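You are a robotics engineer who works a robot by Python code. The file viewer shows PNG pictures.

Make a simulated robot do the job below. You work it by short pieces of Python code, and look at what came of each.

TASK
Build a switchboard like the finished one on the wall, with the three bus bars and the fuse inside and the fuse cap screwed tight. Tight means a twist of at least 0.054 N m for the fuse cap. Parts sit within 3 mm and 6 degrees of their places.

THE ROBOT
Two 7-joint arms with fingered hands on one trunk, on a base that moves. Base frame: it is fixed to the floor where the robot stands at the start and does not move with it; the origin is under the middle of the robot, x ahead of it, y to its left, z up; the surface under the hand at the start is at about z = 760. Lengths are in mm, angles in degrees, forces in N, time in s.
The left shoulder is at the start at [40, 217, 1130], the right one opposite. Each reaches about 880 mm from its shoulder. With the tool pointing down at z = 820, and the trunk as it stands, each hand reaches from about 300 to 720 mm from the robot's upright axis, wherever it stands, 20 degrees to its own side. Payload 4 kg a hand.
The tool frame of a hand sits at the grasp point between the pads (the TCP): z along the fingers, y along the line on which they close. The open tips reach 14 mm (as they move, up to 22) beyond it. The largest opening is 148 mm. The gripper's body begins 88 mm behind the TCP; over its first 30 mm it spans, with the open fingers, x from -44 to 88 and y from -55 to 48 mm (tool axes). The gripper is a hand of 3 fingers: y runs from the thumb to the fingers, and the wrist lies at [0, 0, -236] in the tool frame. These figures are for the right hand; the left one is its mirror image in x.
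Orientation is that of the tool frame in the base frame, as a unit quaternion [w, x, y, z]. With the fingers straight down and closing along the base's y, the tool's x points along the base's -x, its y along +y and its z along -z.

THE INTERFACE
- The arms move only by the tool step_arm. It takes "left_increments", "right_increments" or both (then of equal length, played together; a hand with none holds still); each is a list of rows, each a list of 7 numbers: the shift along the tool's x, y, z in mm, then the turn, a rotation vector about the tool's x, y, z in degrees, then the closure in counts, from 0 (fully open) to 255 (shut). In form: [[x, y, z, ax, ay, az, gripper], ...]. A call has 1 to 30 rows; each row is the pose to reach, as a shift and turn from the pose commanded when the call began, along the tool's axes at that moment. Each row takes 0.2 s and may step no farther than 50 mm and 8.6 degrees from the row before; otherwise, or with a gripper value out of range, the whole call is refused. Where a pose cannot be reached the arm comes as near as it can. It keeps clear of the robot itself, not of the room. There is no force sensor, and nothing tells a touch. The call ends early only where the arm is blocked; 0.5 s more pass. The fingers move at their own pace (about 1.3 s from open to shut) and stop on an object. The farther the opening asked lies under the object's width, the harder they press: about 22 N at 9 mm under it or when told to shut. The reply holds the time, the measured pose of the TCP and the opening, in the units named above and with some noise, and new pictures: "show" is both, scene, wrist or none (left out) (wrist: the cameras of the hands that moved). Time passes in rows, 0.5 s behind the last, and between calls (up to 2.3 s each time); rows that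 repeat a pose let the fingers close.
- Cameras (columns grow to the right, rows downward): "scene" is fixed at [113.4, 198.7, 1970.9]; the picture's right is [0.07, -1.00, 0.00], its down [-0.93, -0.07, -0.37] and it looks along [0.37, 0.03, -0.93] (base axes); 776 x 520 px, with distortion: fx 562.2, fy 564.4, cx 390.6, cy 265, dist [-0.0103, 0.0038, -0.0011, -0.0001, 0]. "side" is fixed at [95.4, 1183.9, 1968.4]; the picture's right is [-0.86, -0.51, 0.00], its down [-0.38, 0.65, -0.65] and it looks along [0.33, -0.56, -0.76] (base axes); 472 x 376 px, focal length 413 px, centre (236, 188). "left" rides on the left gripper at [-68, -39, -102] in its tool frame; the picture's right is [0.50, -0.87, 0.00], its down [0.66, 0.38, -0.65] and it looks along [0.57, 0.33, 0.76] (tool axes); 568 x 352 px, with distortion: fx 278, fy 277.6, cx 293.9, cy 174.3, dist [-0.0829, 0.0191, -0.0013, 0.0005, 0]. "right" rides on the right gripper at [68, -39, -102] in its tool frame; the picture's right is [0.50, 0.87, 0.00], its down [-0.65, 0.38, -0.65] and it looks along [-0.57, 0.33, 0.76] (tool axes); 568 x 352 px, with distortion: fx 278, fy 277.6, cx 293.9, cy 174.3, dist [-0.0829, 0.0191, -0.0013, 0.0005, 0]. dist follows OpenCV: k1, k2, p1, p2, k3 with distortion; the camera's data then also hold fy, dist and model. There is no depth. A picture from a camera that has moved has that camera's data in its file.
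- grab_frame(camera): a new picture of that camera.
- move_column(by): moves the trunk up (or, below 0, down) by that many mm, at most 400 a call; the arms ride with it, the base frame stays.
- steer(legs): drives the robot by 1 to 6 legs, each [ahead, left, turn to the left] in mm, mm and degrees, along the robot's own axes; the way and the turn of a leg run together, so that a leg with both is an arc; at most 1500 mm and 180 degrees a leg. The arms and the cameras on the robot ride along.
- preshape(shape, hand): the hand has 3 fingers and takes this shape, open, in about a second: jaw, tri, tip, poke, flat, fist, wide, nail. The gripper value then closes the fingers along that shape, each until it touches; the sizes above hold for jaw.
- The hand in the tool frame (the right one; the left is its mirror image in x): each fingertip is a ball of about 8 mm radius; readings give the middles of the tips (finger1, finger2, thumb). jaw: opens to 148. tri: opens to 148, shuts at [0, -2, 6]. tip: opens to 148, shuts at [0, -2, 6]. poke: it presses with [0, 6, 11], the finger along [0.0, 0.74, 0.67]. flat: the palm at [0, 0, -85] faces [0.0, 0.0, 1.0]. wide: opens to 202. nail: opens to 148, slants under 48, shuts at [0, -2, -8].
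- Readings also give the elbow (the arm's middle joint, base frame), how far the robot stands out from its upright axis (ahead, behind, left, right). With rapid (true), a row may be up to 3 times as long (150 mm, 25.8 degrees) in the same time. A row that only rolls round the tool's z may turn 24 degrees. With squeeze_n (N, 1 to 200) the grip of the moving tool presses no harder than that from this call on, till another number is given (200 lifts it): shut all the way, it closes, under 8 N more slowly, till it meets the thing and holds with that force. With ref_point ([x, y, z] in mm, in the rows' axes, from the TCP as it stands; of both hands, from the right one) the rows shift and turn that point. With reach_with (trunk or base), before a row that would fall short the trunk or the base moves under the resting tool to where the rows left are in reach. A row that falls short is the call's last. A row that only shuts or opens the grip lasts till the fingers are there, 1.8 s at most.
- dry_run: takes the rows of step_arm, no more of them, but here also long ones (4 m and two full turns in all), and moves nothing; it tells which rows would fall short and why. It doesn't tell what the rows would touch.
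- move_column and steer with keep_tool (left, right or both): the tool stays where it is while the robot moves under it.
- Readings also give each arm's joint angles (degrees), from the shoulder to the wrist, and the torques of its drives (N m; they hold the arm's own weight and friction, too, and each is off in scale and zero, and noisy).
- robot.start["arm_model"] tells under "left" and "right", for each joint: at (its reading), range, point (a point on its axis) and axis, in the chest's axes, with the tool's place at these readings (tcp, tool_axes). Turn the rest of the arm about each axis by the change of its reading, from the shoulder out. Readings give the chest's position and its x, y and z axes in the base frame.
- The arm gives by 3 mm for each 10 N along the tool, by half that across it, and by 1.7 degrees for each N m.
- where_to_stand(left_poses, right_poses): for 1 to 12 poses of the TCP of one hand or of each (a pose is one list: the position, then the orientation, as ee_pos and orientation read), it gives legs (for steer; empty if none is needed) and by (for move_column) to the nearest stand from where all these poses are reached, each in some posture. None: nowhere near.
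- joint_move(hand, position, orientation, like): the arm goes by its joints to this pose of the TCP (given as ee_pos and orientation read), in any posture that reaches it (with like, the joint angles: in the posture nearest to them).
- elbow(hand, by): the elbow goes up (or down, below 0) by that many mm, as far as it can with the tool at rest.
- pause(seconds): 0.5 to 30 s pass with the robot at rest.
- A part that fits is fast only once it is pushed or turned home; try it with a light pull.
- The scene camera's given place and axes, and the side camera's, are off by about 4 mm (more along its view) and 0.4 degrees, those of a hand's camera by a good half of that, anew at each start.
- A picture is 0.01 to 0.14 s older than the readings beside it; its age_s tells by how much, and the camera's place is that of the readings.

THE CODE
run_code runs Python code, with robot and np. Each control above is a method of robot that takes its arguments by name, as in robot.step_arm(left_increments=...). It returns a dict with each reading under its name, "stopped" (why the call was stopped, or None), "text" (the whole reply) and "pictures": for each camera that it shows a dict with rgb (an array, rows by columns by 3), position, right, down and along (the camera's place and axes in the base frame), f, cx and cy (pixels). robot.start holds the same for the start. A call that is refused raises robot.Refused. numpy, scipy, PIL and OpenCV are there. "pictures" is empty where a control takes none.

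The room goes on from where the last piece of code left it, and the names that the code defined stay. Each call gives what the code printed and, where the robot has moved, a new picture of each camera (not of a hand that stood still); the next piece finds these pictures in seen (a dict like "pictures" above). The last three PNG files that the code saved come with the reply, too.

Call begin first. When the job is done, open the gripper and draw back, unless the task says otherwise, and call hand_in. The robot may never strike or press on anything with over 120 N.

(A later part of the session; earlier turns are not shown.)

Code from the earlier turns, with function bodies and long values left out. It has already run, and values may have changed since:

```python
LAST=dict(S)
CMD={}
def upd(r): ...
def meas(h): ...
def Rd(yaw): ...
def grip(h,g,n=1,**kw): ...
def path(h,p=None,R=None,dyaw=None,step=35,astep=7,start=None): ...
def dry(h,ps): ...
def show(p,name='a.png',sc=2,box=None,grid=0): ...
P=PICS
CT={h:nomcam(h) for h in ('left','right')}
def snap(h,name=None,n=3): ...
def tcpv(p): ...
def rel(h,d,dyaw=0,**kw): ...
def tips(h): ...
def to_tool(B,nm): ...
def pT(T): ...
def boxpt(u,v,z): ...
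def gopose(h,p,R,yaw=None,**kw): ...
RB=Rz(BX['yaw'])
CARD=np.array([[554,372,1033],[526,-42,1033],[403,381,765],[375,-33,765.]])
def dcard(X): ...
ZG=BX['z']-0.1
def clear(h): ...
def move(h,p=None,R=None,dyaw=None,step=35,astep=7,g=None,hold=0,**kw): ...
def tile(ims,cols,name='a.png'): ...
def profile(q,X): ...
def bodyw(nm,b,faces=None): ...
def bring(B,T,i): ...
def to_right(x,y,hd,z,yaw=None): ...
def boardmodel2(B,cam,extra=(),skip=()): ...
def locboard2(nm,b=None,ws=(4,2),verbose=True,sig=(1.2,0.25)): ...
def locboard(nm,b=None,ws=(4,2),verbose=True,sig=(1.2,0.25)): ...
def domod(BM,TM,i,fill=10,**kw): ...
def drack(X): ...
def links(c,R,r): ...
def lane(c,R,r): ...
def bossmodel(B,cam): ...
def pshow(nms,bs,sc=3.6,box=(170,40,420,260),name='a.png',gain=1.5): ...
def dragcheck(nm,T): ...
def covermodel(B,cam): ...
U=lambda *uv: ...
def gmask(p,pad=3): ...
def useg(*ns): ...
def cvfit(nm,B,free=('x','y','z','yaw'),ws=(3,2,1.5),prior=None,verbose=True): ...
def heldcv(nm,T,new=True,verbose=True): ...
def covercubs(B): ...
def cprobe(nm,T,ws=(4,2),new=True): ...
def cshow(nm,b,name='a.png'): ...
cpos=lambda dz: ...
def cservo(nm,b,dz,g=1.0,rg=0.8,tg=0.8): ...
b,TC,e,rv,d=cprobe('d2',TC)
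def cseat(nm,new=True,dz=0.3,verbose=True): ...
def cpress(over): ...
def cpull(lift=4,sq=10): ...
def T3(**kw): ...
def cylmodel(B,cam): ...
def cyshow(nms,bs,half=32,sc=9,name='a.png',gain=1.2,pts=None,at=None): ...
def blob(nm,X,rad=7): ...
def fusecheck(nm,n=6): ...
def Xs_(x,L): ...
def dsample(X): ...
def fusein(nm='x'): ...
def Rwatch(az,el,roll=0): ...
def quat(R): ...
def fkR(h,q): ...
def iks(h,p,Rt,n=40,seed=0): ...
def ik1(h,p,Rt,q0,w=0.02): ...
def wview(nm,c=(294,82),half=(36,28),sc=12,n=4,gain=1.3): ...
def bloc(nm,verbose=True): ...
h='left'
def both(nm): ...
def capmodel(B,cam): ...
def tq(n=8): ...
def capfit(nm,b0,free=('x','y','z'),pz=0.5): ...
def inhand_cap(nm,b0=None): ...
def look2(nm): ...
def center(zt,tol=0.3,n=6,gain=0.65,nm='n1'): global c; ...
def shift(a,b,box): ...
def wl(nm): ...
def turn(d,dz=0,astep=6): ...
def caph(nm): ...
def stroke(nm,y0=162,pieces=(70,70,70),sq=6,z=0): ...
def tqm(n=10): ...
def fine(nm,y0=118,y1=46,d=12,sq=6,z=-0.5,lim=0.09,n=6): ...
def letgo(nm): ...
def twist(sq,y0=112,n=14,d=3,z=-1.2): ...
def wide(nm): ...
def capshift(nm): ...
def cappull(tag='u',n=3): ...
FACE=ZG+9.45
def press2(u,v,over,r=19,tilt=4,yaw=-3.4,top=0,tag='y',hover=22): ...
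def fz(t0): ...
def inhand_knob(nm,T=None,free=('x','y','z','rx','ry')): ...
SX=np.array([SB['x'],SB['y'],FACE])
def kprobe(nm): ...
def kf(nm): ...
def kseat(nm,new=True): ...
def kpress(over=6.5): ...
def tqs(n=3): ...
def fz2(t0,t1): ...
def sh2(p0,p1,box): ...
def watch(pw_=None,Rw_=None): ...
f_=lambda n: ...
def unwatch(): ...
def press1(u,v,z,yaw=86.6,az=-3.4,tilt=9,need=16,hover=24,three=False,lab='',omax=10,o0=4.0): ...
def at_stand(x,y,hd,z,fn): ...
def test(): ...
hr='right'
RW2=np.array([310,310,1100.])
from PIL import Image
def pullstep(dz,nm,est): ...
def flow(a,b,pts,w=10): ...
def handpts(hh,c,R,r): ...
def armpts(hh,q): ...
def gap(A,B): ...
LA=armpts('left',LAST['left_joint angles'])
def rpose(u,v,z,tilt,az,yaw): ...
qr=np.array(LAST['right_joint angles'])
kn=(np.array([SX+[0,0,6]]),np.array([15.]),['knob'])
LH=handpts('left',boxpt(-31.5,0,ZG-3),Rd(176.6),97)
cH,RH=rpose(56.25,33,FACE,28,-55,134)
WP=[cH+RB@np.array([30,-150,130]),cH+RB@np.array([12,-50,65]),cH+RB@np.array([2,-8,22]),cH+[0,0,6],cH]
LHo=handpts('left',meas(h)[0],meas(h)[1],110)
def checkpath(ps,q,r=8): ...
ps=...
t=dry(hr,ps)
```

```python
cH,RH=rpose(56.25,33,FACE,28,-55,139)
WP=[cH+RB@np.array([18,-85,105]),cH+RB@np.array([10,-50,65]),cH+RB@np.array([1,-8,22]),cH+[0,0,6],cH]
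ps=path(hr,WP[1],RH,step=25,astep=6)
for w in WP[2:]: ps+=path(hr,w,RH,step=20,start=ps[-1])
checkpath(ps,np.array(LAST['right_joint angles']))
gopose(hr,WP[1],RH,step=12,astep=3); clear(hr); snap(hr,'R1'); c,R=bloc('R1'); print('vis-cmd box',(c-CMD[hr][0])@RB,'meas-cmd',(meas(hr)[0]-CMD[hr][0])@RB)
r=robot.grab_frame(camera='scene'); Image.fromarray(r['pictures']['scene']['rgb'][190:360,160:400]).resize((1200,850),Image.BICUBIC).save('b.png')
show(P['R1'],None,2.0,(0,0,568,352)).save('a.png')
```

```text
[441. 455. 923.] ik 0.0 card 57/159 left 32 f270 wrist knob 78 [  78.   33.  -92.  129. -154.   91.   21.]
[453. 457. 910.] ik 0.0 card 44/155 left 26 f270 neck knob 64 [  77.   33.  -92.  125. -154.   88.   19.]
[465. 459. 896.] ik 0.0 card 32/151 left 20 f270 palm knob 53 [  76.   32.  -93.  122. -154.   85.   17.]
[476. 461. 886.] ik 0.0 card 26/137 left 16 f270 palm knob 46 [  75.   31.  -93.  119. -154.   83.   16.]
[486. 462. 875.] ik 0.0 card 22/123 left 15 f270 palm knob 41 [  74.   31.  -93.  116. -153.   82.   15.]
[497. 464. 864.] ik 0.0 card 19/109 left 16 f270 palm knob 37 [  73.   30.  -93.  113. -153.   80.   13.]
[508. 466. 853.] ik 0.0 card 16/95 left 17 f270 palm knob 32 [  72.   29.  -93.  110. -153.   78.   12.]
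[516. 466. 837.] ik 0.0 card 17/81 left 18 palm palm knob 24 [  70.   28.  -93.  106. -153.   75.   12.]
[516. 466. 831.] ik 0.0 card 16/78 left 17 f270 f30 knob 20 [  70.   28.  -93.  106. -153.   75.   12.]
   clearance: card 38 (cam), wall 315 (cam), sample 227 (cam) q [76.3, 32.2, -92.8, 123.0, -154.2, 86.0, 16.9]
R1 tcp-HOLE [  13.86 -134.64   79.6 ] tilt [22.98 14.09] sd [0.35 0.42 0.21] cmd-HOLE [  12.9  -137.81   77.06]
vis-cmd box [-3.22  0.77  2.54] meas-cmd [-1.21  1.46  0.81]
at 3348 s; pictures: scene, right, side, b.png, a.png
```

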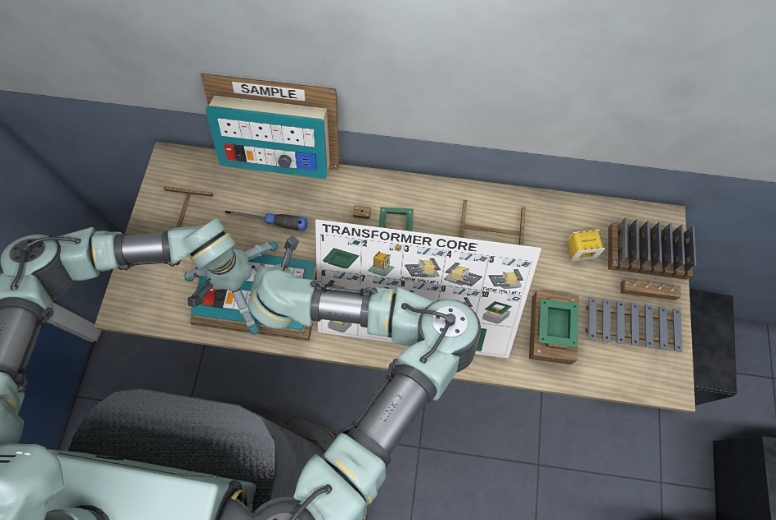

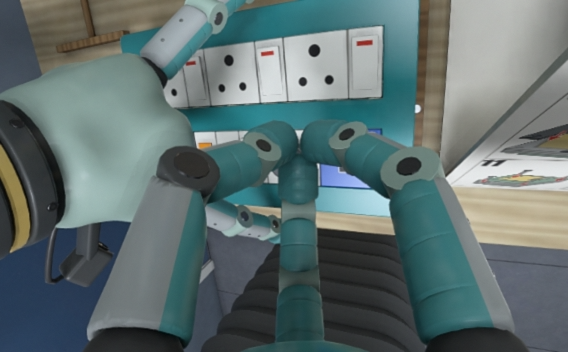

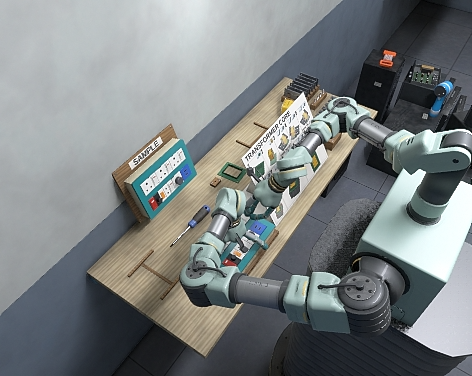

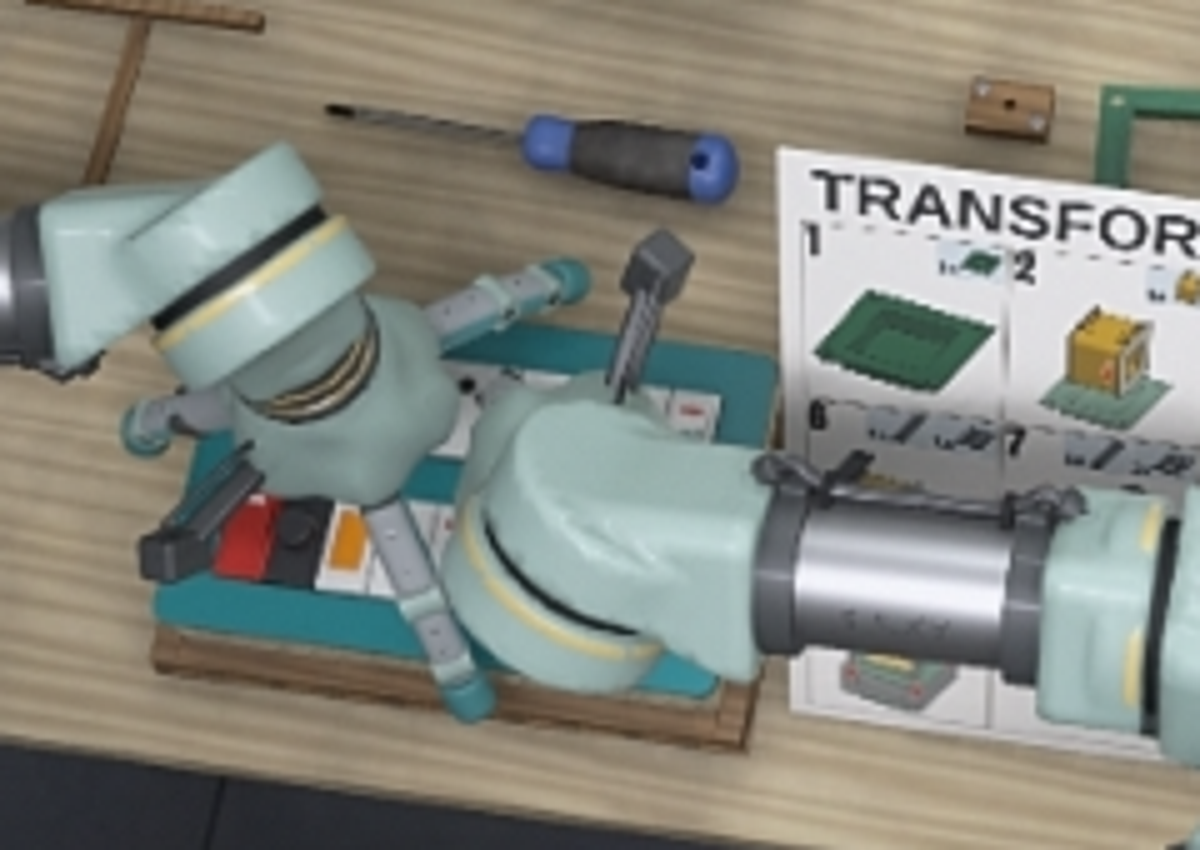

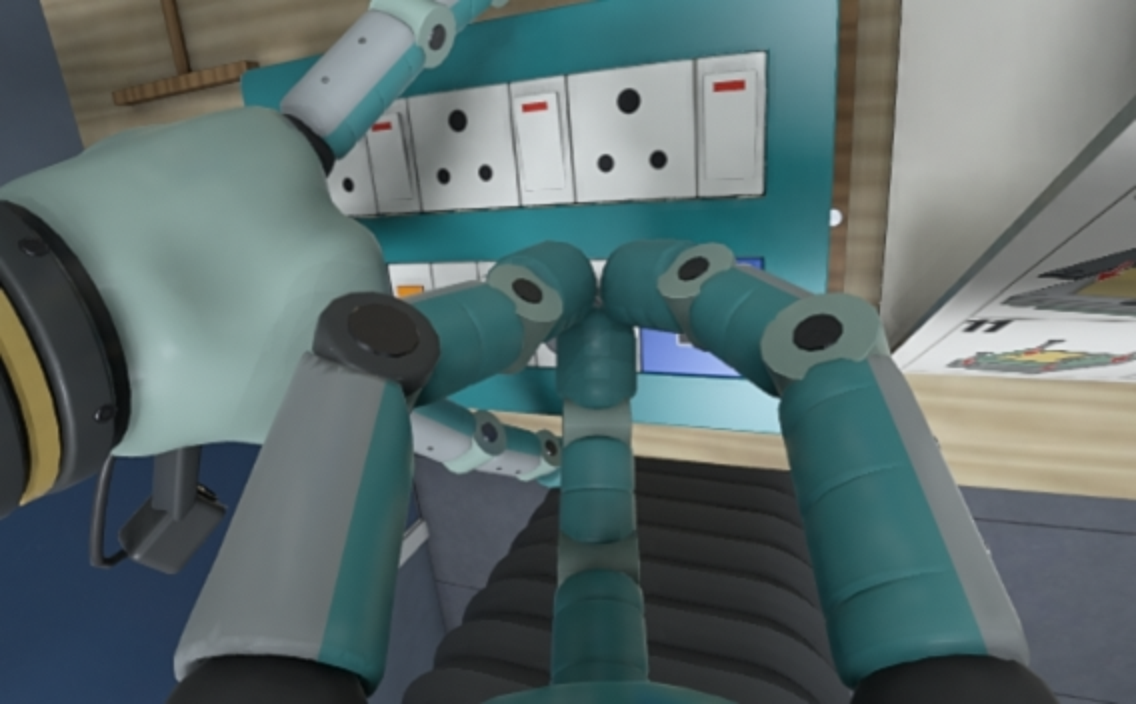

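```python
print('cam final',cH+RH@CT[hr][0],'CARD',CARD)
oR=c-CMD[hr][0]
move(hr,WP[2]-oR*[0.7,1,0.7],step=8); clear(hr); snap(hr,'R2'); c,R=bloc('R2'); print('vis-cmd box',(c-CMD[hr][0])@RB,'meas-cmd',(meas(hr)[0]-CMD[hr][0])@RB,'vis-target',(c-cH)@RB)
r=robot.grab_frame(camera='scene'); Image.fromarray(r['pictures']['scene']['rgb'][190:360,160:400]).resize((1200,850),Image.BICUBIC).save('b.png')
snap(h,'L2',n=1); tile([show(P[n],None,1.5,(0,0,568,352)) for n in ('R2','L2')],2)
```

```text
cam final [546.71 422.56 948.29] CARD [[ 554.  372. 1033.]
 [ 526.  -42. 1033.]
 [ 403.  381.  765.]
 [ 375.  -33.  765.]]
   clearance: card 17 (palm), wall 273 (cam), sample 172 (cam) q [71.6, 29.7, -92.7, 110.9, -153.1, 78.0, 12.4]
R2 tcp-HOLE [  56.19 -130.89   32.83] tilt [22.1  14.28] sd [0.08 0.17 0.24] cmd-HOLE [  54.69 -134.48   32.28]
vis-cmd box [-3.67  1.29  0.55] meas-cmd [-0.13  2.34  0.59] vis-target [ 0.54 -7.19 20.77]
at 3352 s; pictures: scene, right, side, b.png, a.png
```

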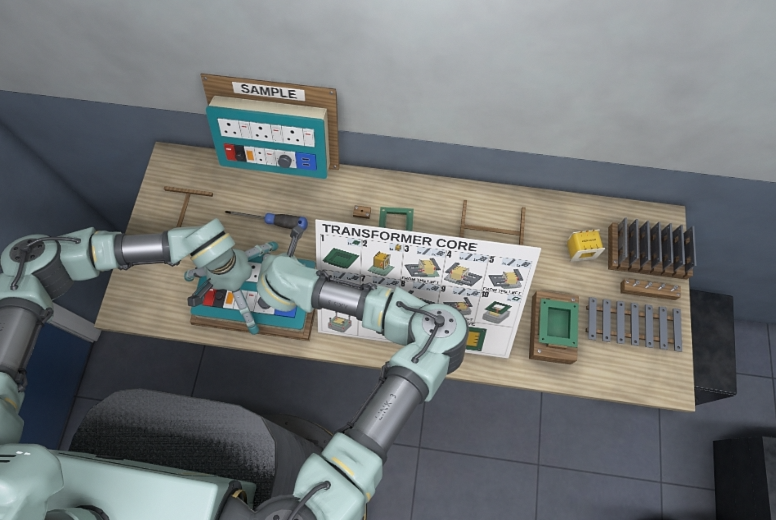

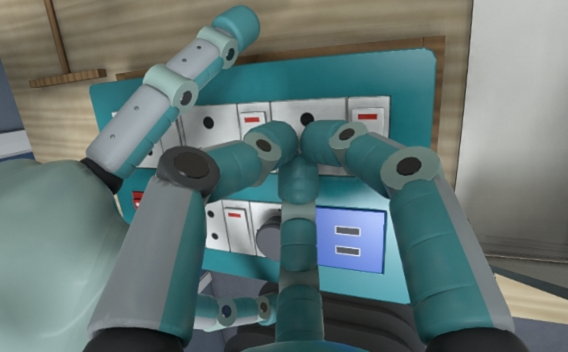

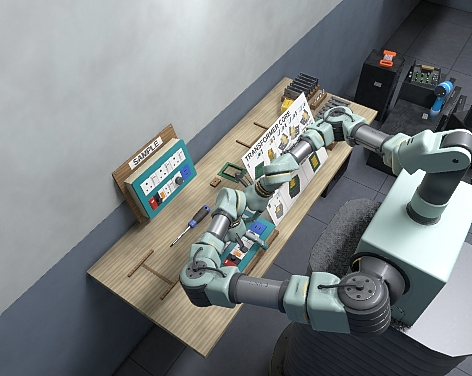

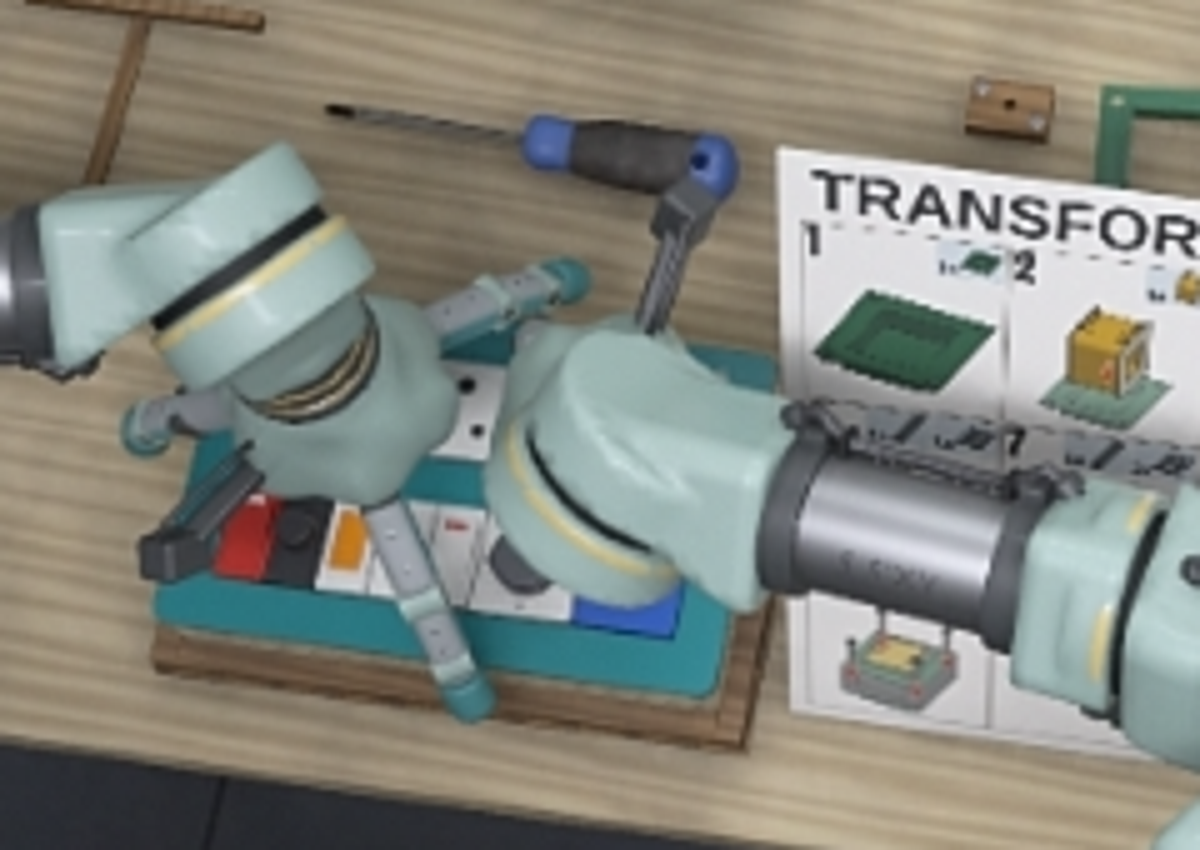

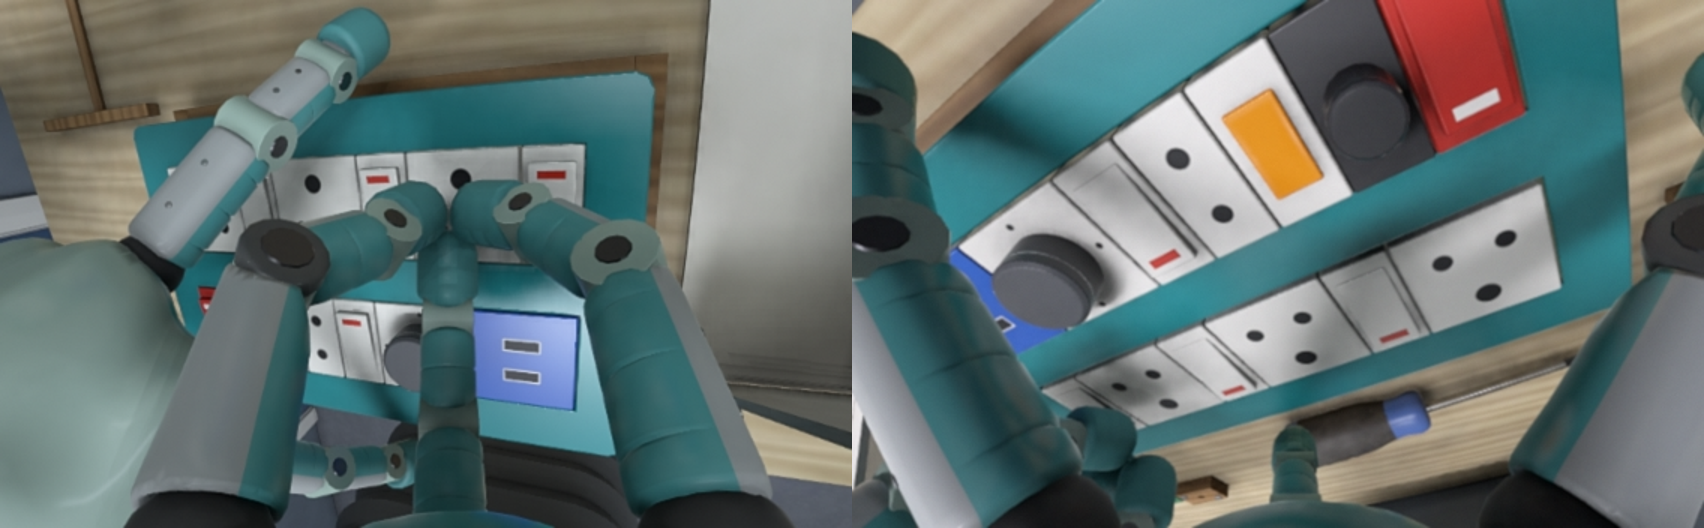

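```python
def tqh(hh,n=3):
    v=[LAST[hh+'_joint torques']]
    for i in range(n-1): v.append(upd(robot.pause(seconds=0.5))[hh+'_joint torques'])
    return np.mean(v,0)
def fzh(hh,t0,t1):
    q=np.array(LAST[hh+'_joint angles']); k0,_=fkR(hh,q); J=np.array([(fkR(hh,q+np.eye(7)[i]*0.1)[0][-1]-k0[-1])/np.radians(0.1)/1000 for i in range(7)])
    return np.round(np.linalg.lstsq(J,-(t1-t0),rcond=None)[0],1)
oR=c-CMD[hr][0]
rel(h,[0,0,-6],step=2); snap(h,'D3'); b,e=cseat('D3',new=False); print('left tcp box',(tcpv('D3')[0]-boxpt(0,0,ZG))@RB)
move(hr,cH+[0,0,10]-oR,step=4); move(hr,cH+[0,0,4]-oR,step=2,hold=1); tr0=tqh(hr,3); mo=meas(hr)[0]-CMD[hr][0]; print('mo',mo)
for over in (0,2,4,5.5,7):
    move(hr,cH+[0,0,-over]-oR,step=1.5,hold=1); F=fzh(hr,tr0,tqh(hr,2)); print(over,'F',F,'meas-cmd',meas(hr)[0]-CMD[hr][0]-mo,LAST['right_fingertips'])
    if F[2]>12: break
snap(hr,'R3',n=2); snap(h,'L3',n=2); tile([show(P[n],None,1.5,(0,0,568,352)) for n in ('R3','L3')],2)
```

```text
D3 underside [-0.45 -0.6   0.91] rot [-0.65  0.08  0.19] med 0.06 n 168 dx [-1.16  1.56  0.19 -0.05  0.21 -0.07]
left tcp box [-32.     0.49  -3.91]
mo [ 2.43 -0.31  1.47]
0 F [-1.3 -1.6  2.7] meas-cmd [-1.9 -0.7  0.2] [[8.0, 4.3, 5.7], [-8.1, 3.8, 5.9], [0.4, -9.2, 6.1]]
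2 F [-1.9 -1.1  3.9] meas-cmd [-1.7 -0.4  1.8] [[8.0, 4.3, 5.7], [-7.0, 4.2, 5.6], [0.4, -9.2, 6.1]]
4 F [-2.7 -1.4  8. ] meas-cmd [-1.9 -0.7  3.6] [[8.0, 4.3, 5.7], [-7.0, 4.2, 5.6], [0.4, -9.2, 6.1]]
5.5 F [-1.2 -1.6  9.6] meas-cmd [-2.3  1.1  5.5] [[7.8, 3.8, 6.1], [-7.0, 4.2, 5.6], [0.4, -9.2, 6.1]]
7 F [-2.2 -1.4 12. ] meas-cmd [-0.7  0.6  7.1] [[8.7, 5.4, 7.0], [-7.0, 4.2, 5.6], [0.4, -9.2, 6.1]]
at 3364 s; pictures: scene, right, left, side, a.png
```

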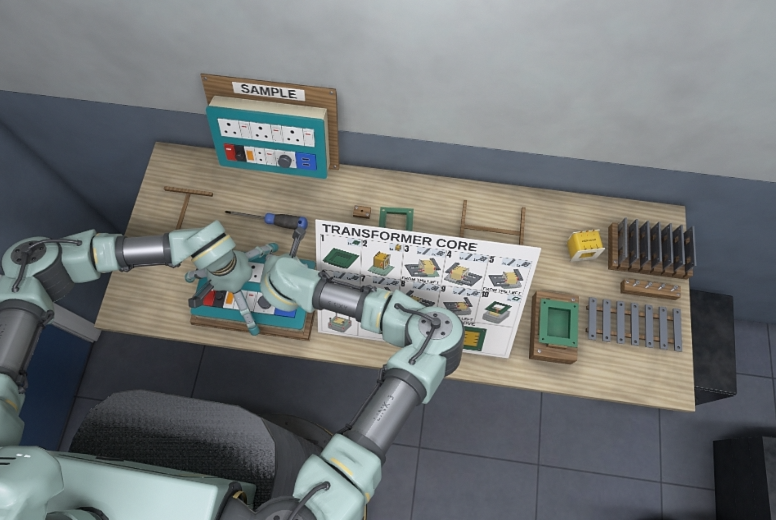

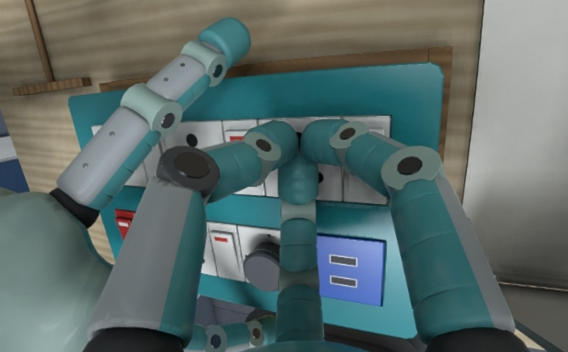

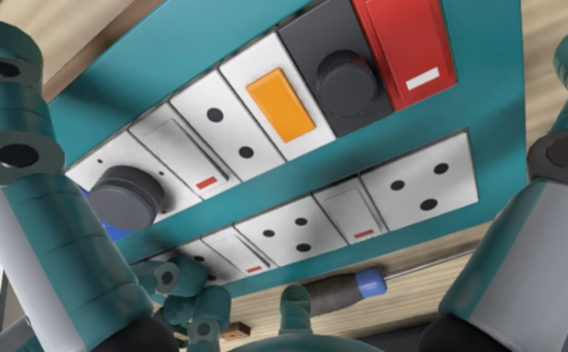

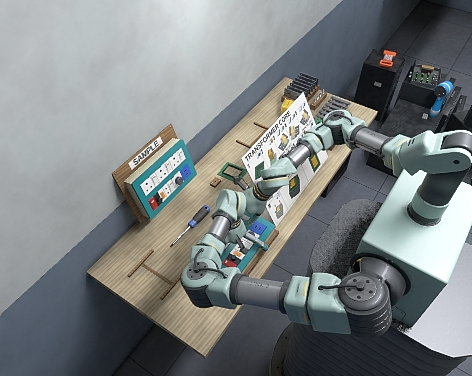

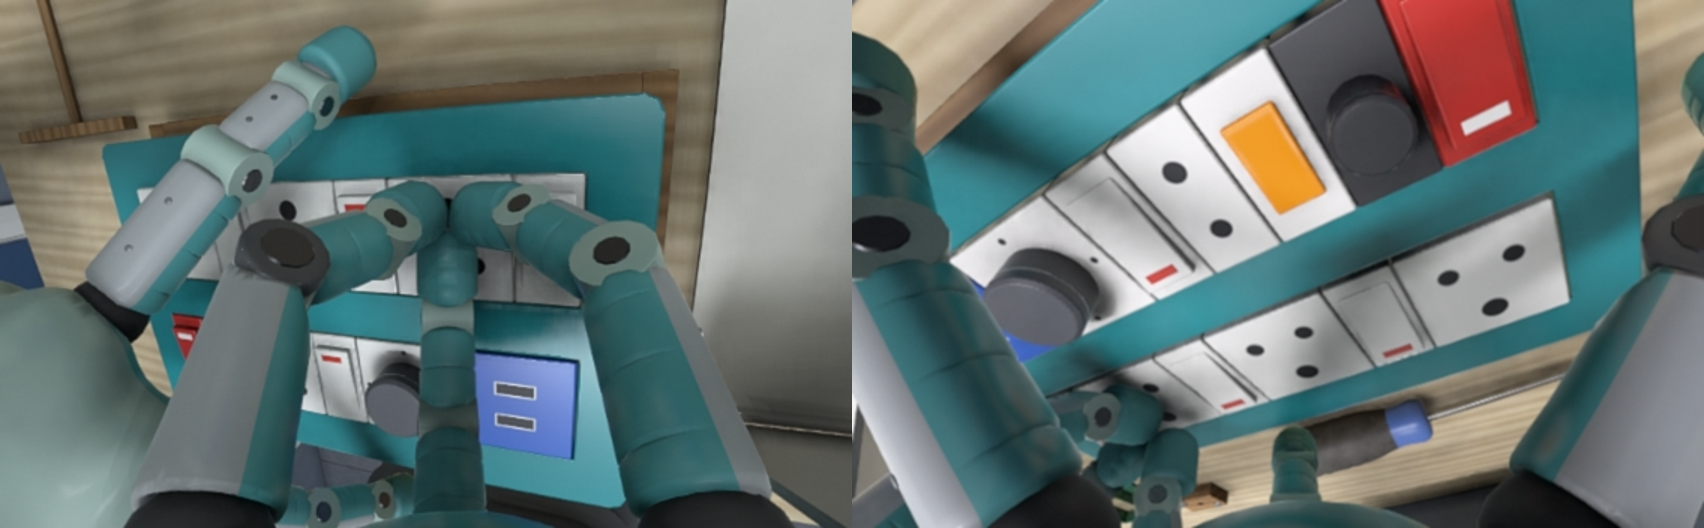

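```python
move(hr,cH+[0,0,-8.5]-oR,step=1.5,hold=1); print('right F',fzh(hr,tr0,tqh(hr,2)))
tl0=tqh(h,3)
grip(h,45,4,squeeze_n=16); tips(h); snap(h,'u0',n=2); snap(hr,'v0',n=2); b0,e0=cseat('u0',new=False); print('left tcp box',(tcpv('u0')[0]-boxpt(0,0,ZG))@RB,'F',fzh(h,tl0,tqh(h,2)))
PT2=dict(pin2a=(215,115),pin2b=(246,152),redmark=(422,78),s1=(428,204),s2=(301,221),sw=(254,269),coveredgeR=(523,180),winR=(478,201),screwdr=(372,281),block=(238,330))
def pull2(dz,nm,prev):
    rel(h,[0,0,dz],step=1); F=fzh(h,tl0,tqh(h,2)); snap(h,nm,n=2); snap(hr,'v'+nm[1:],n=2); b,e=cseat(nm,new=False,dz=1.0,verbose=False)
    print(nm,'F',F,'cover-mod',e-e0,'hand rose %.1f cmd %.1f'%(P[nm]['tcp'][2]-P['u0']['tcp'][2],P[nm]['cmd'][0][2]-P['u0']['cmd'][0][2]),'vis rose vs modules %.1f'%(tcpv(nm)[0][2]-tcpv('u0')[0][2]),LAST['left_fingertips'])
    return e
for i,dz in enumerate((3,2,2)):
    e=pull2(dz,'u%d'%(i+1),'u%d'%i)
    if e[2]-e0[2]>1.2: break
tile([show(P[n],None,1.5,(0,0,568,352)) for n in ('u0','u%d'%(i+1),'v0','v%d'%(i+1))],2)
```

```text
right F [-1.7 -1.2 14.8]
  w 182.4 tips [[-85.0, 47.7, -4.6], [84.3, 47.5, -4.2], [0.0, -96.2, -3.9]] r [97.47 96.76 96.2 ] tcp-cmd [-1.22  2.14  0.37]
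u0 underside [-0.28 -0.66  1.01] rot [-0.67 -0.06  0.02] med 0.05 n 113 dx [-0.62  1.    0.02 -0.06  0.18 -0.12]
left tcp box [-32.68  -0.47  -2.51] F [-0.6  2.8  3.5]
u1 F [ 0.9  2.5 -1.4] cover-mod [ 0.06  0.   -0.01] hand rose 0.8 cmd 3.0 vis rose vs modules 0.5 [[-84.3, 48.2, -3.8], [86.2, 48.3, -3.8], [-0.7, -96.1, -4.6]]
u2 F [ 0.2  1.8 -4.6] cover-mod [ 0.15  0.87 -1.38] hand rose 1.0 cmd 5.0 vis rose vs modules -2.3 [[-84.3, 48.2, -3.8], [86.2, 48.3, -3.8], [0.4, -96.2, -3.4]]
u3 F [ 0.1  4.1 -2.1] cover-mod [ 0.33  1.29 -0.27] hand rose 4.5 cmd 7.0 vis rose vs modules 4.0 [[-83.6, 48.9, -4.1], [85.0, 48.3, -4.5], [0.4, -96.2, -3.4]]
at 3376 s; pictures: scene, left, side, a.png
```

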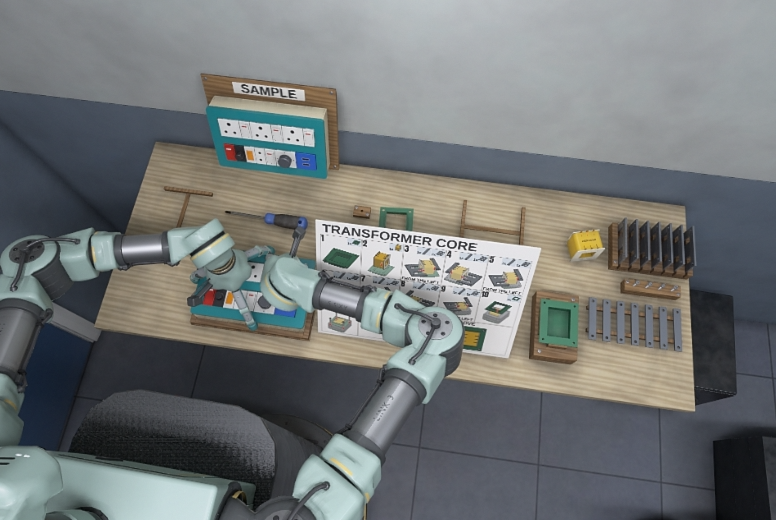

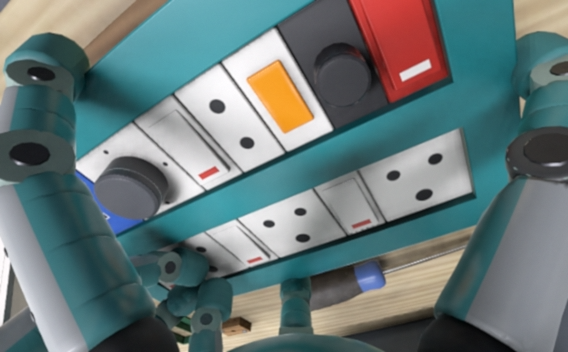

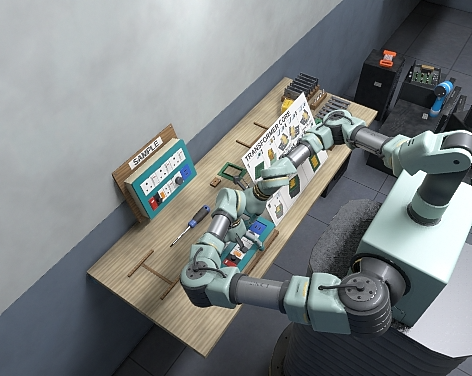

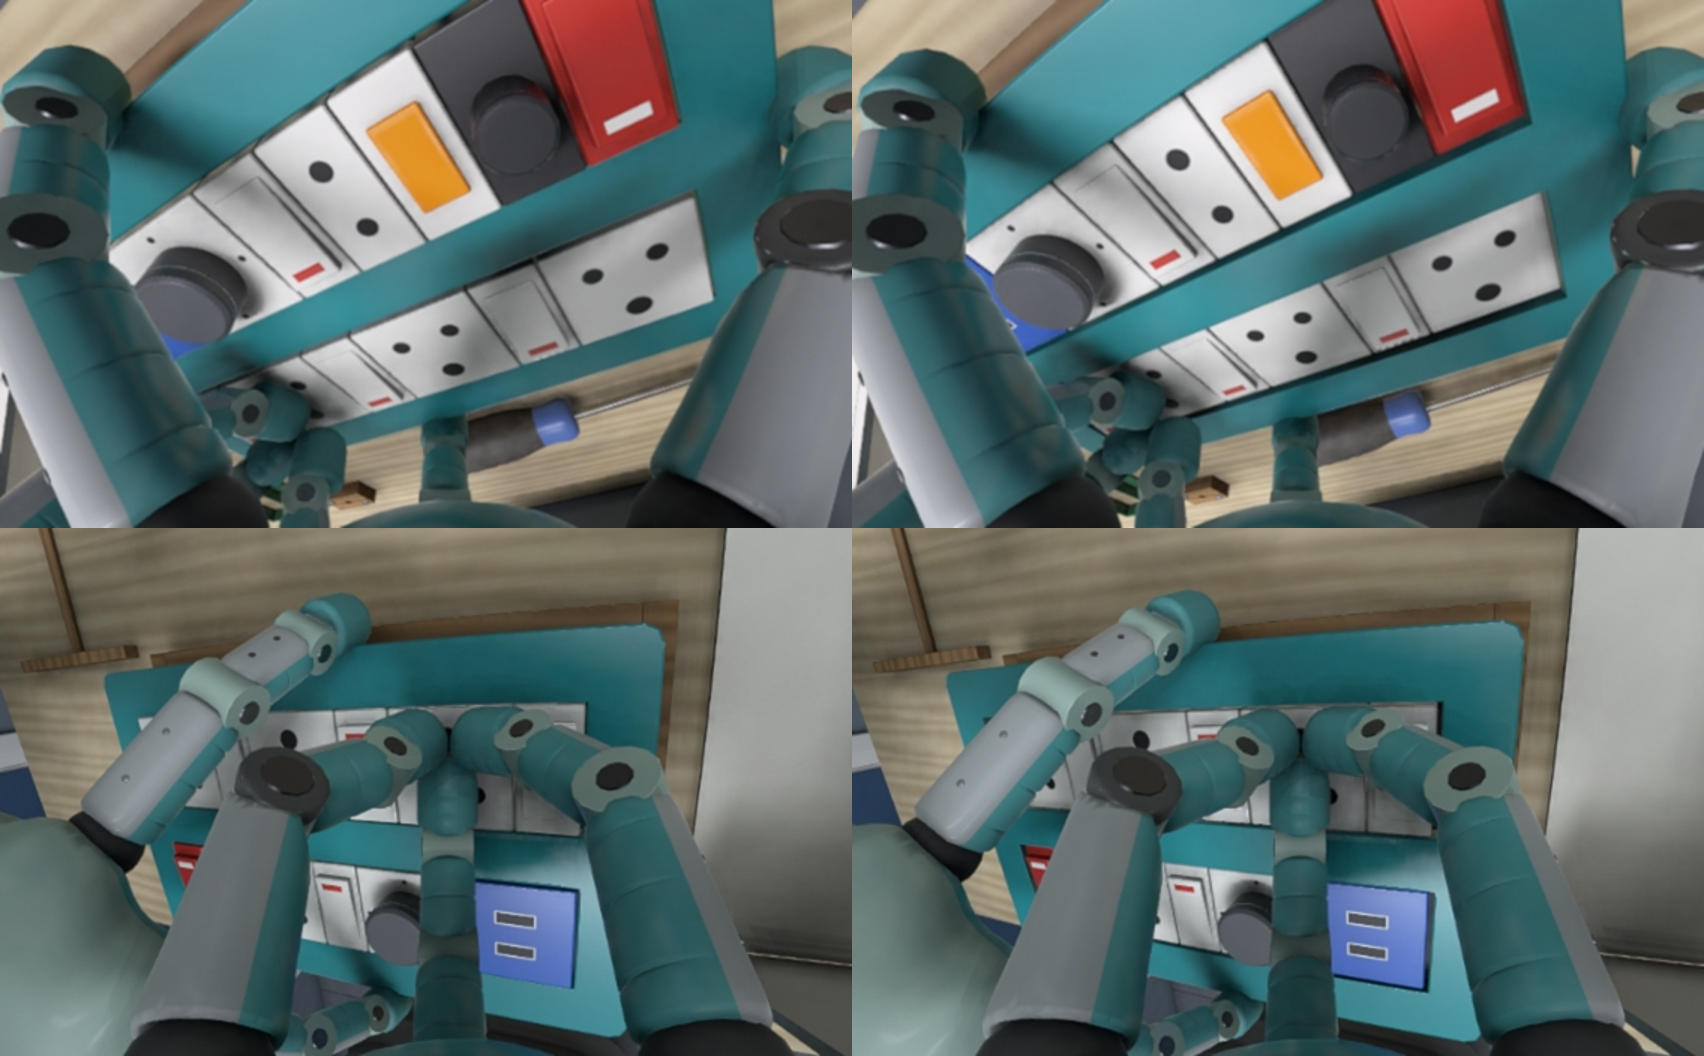

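```python
move(hr,cH+[0,0,0]-oR,step=2); move(hr,cH+[0,0,12]-oR,step=4); move(hr,WP[2]-oR,step=6); move(hr,WP[1],step=12); move(hr,WP[0],step=20)
gopose(hr,RW2,Rd(176.6),yaw=176.6,step=30,astep=5); clear(hr)
snap(h,'u4'); b,T=heldcv('u4',TC,new=False); b,T,e,rv,d=cprobe('u4',T,new=False); tips(h)
show(P['u4'],None,2.0,(0,0,568,352)).save('a.png')
```

```text
clearance: card 222 (cam), wall 429 (cam), sample 413 (cam) q [115.3, 50.3, -89.6, 134.7, -101.9, 113.1, -43.0]
u4 med 0.10 n 334    in tool: o [ 1.03 33.05 -3.08] rot [ 2.33 -0.09 89.87]
u4 underside [ 1.51  2.31 -2.3 ] rot [ 2.3  -0.15 -0.11] vis-cmd [-2.51 -0.22 -1.87] T z -3.08 sd [0.03 0.05 0.06 0.04]
  w 181.3 tips [[-84.0, 49.3, -3.9], [84.1, 50.0, -3.8], [0.0, -96.3, -3.7]] r [97.4  97.84 96.3 ] tcp-cmd [ 0.58  1.14 -0.73]
at 3386 s; pictures: scene, right, side, a.png
```

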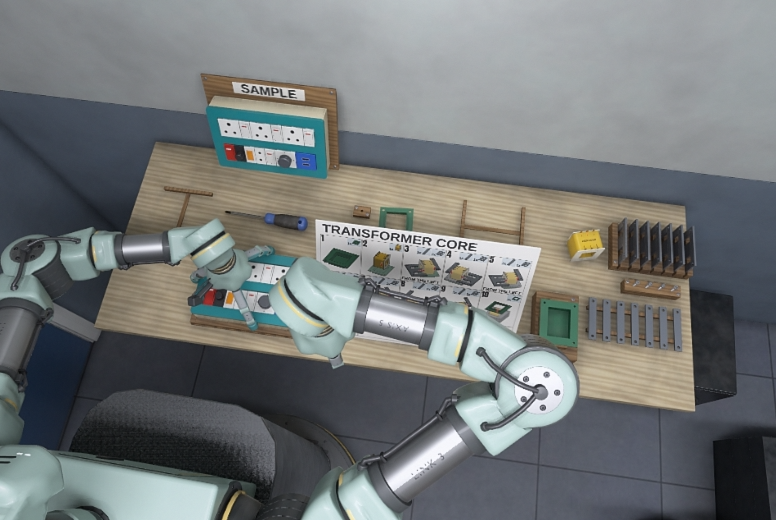

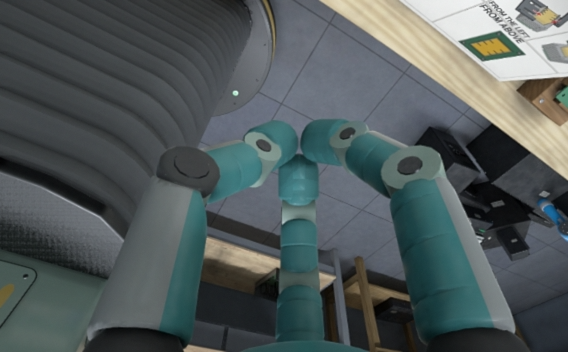

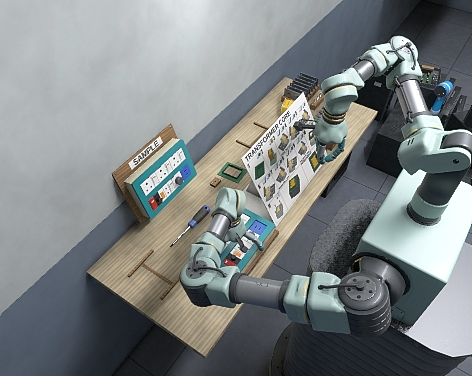

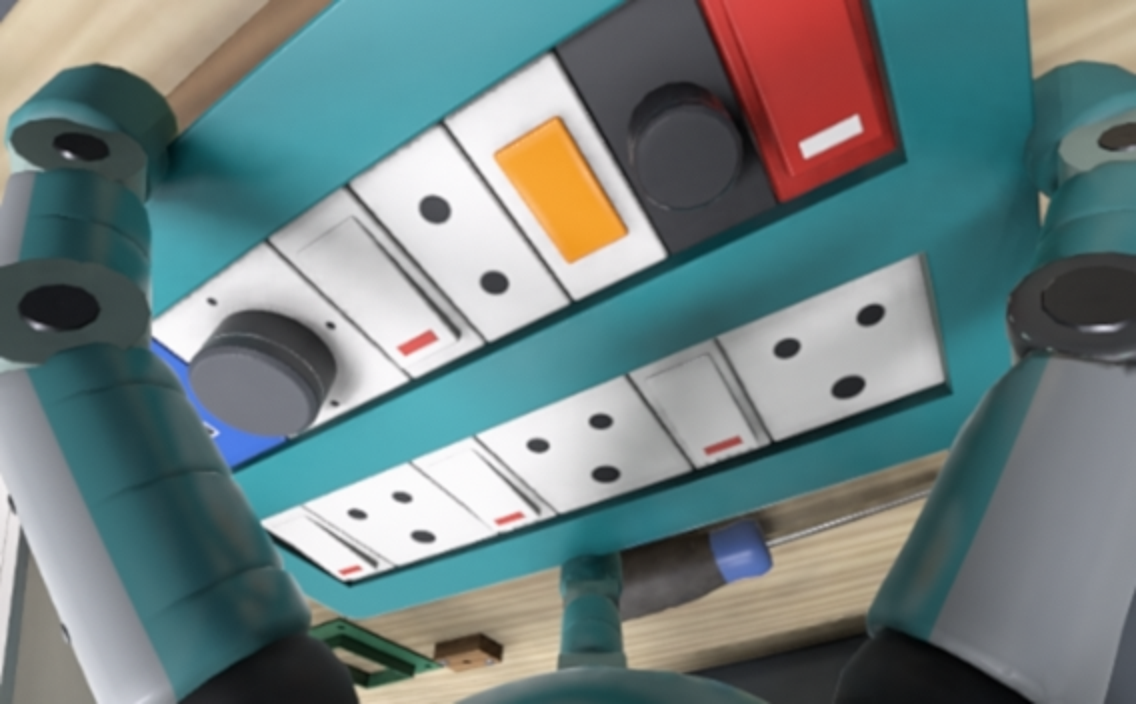

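```python
T=to_tool(b0,'u0'); pT(T)
b,T=heldcv('u4',T,new=False); b,T,e,rv,d=cprobe('u4',T,new=False); cshow('u4',b)
```

```text
in tool: o [ -0.16  32.45 -10.83] rot [-0.34  0.26 90.04]
u4 med 0.10 n 625    in tool: o [-0.17 32.2  -9.43] rot [ 0.34  0.43 89.9 ]
u4 underside [0.67 0.87 4.  ] rot [ 0.34  0.32 -0.13] vis-cmd [-2.44 -0.16 -1.95] T z -9.43 sd [0.07 0.06 0.1  0.04]
at 3386 s; pictures: a.png
```

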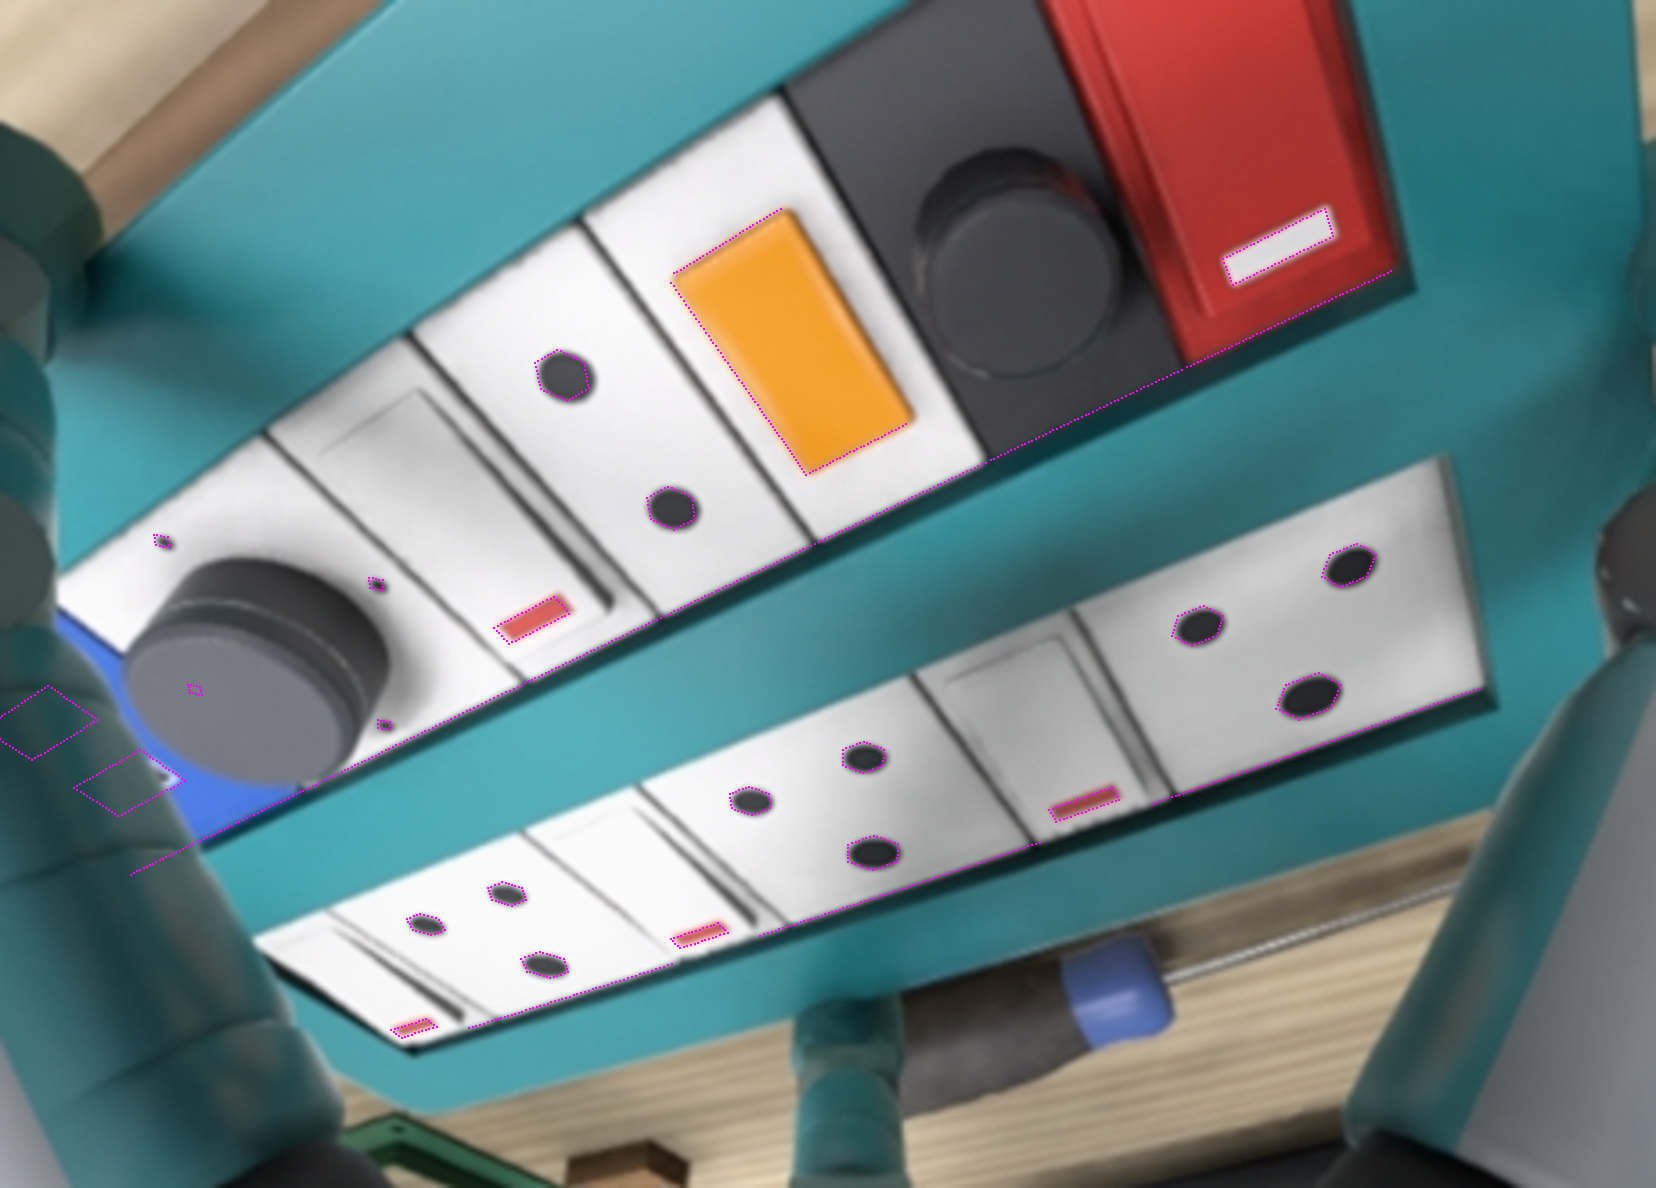

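```python
rel(h,RB@np.array([-0.7,-0.9,3.5]),step=1.2); b,T,e,rv,d=cprobe('u5',T)
rel(h,RB@np.array([-e[0]*0.6,-e[1]*0.6,4]),step=1.5); b,T,e,rv,d=cprobe('u6',T)
tile([show(P[n],None,1.5,(0,0,568,352)) for n in ('u5','u6')],2)
```

```text
u5 underside [ 0.56 -0.16  8.14] rot [0.26 0.34 0.07] vis-cmd [-2.13 -0.52 -1.3 ] T z -9.43 sd [0.07 0.06 0.11 0.04]
u6 underside [ 0.33 -0.22 11.93] rot [0.21 0.49 0.16] vis-cmd [-2.04 -0.73 -1.42] T z -9.40 sd [0.07 0.06 0.12 0.04]
at 3389 s; pictures: scene, left, side, a.png
```

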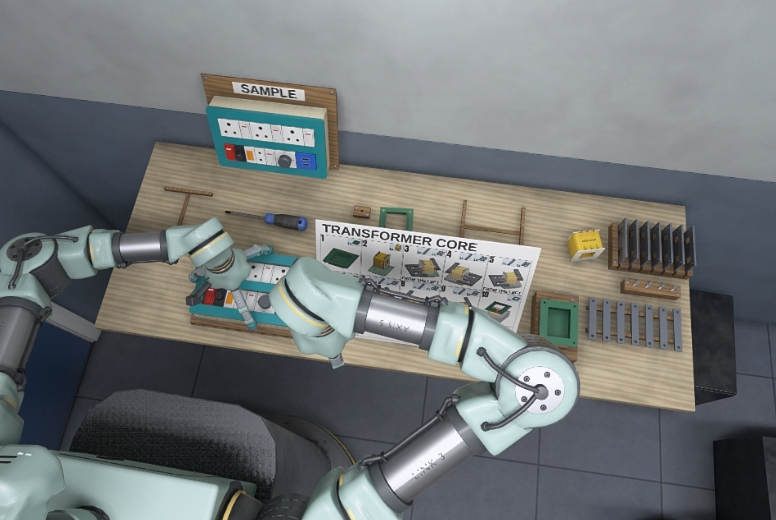

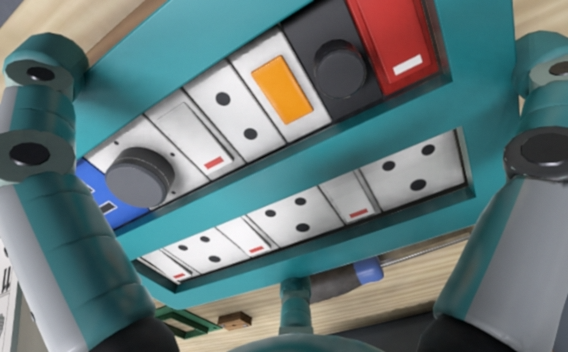

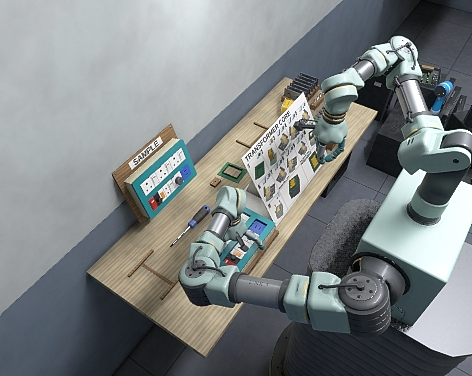

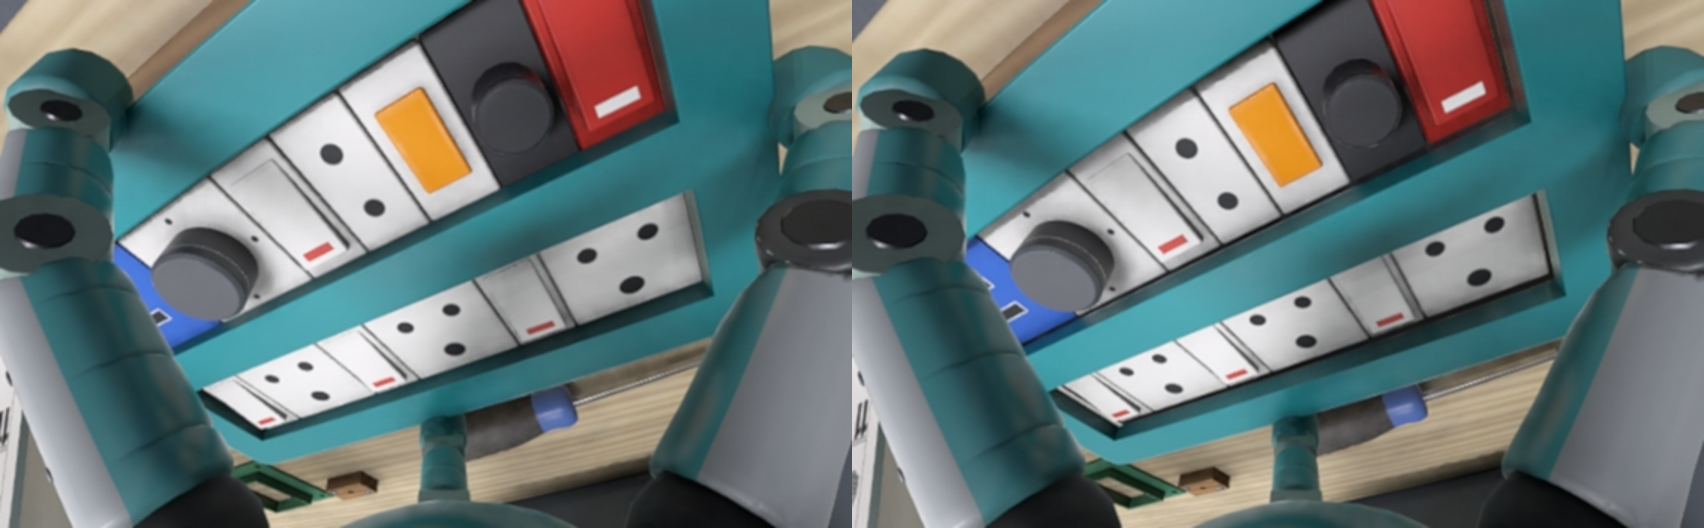

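```python
CUP=(CMD[h][0].copy(),CMD[h][1].copy())
rel(h,[0,0,8],step=3); rel(h,[0,0,30],step=6); CHOV=(CMD[h][0].copy(),CMD[h][1].copy()); b,T,e,rv,d=cprobe('u7',T)
pa=np.array([495,840,CMD[h][0][2]]); ps=path(h,pa,step=20); print(dry(h,ps))
move(h,pa,step=15); clear(h); b,T=heldcv('u8',T); tips(h)
tile([show(P[n],None,1.5,(0,0,568,352)) for n in ('u7','u8')],2)
```

```text
u7 underside [-0.08  0.61 50.58] rot [0.55 0.47 0.1 ] vis-cmd [-2.46  0.19 -0.67] T z -9.29 sd [0.06 0.08 0.19 0.05]
every row is in reach
left fingertips at the last pose, as now bent (base frame): [[408.0, 797.0, 858.0], [576.0, 787.0, 859.0], [501.0, 937.0, 858.0]]
   clearance: card 417 (palm), wall 312 (palm), sample 268 (palm) q [73.5, 57.8, -87.4, 101.5, -130.2, 96.5, 106.4]
u8 med 0.16 n 878    in tool: o [ 0.08 32.72 -9.19] rot [ 0.28  0.77 90.05]
  w 182.4 tips [[-84.0, 49.3, -3.9], [85.1, 49.0, -3.7], [-0.7, -96.1, -4.2]] r [97.4 98.2 96.1] tcp-cmd [ 1.7   2.6  -1.53]
at 3398 s; pictures: scene, left, side, a.png
```

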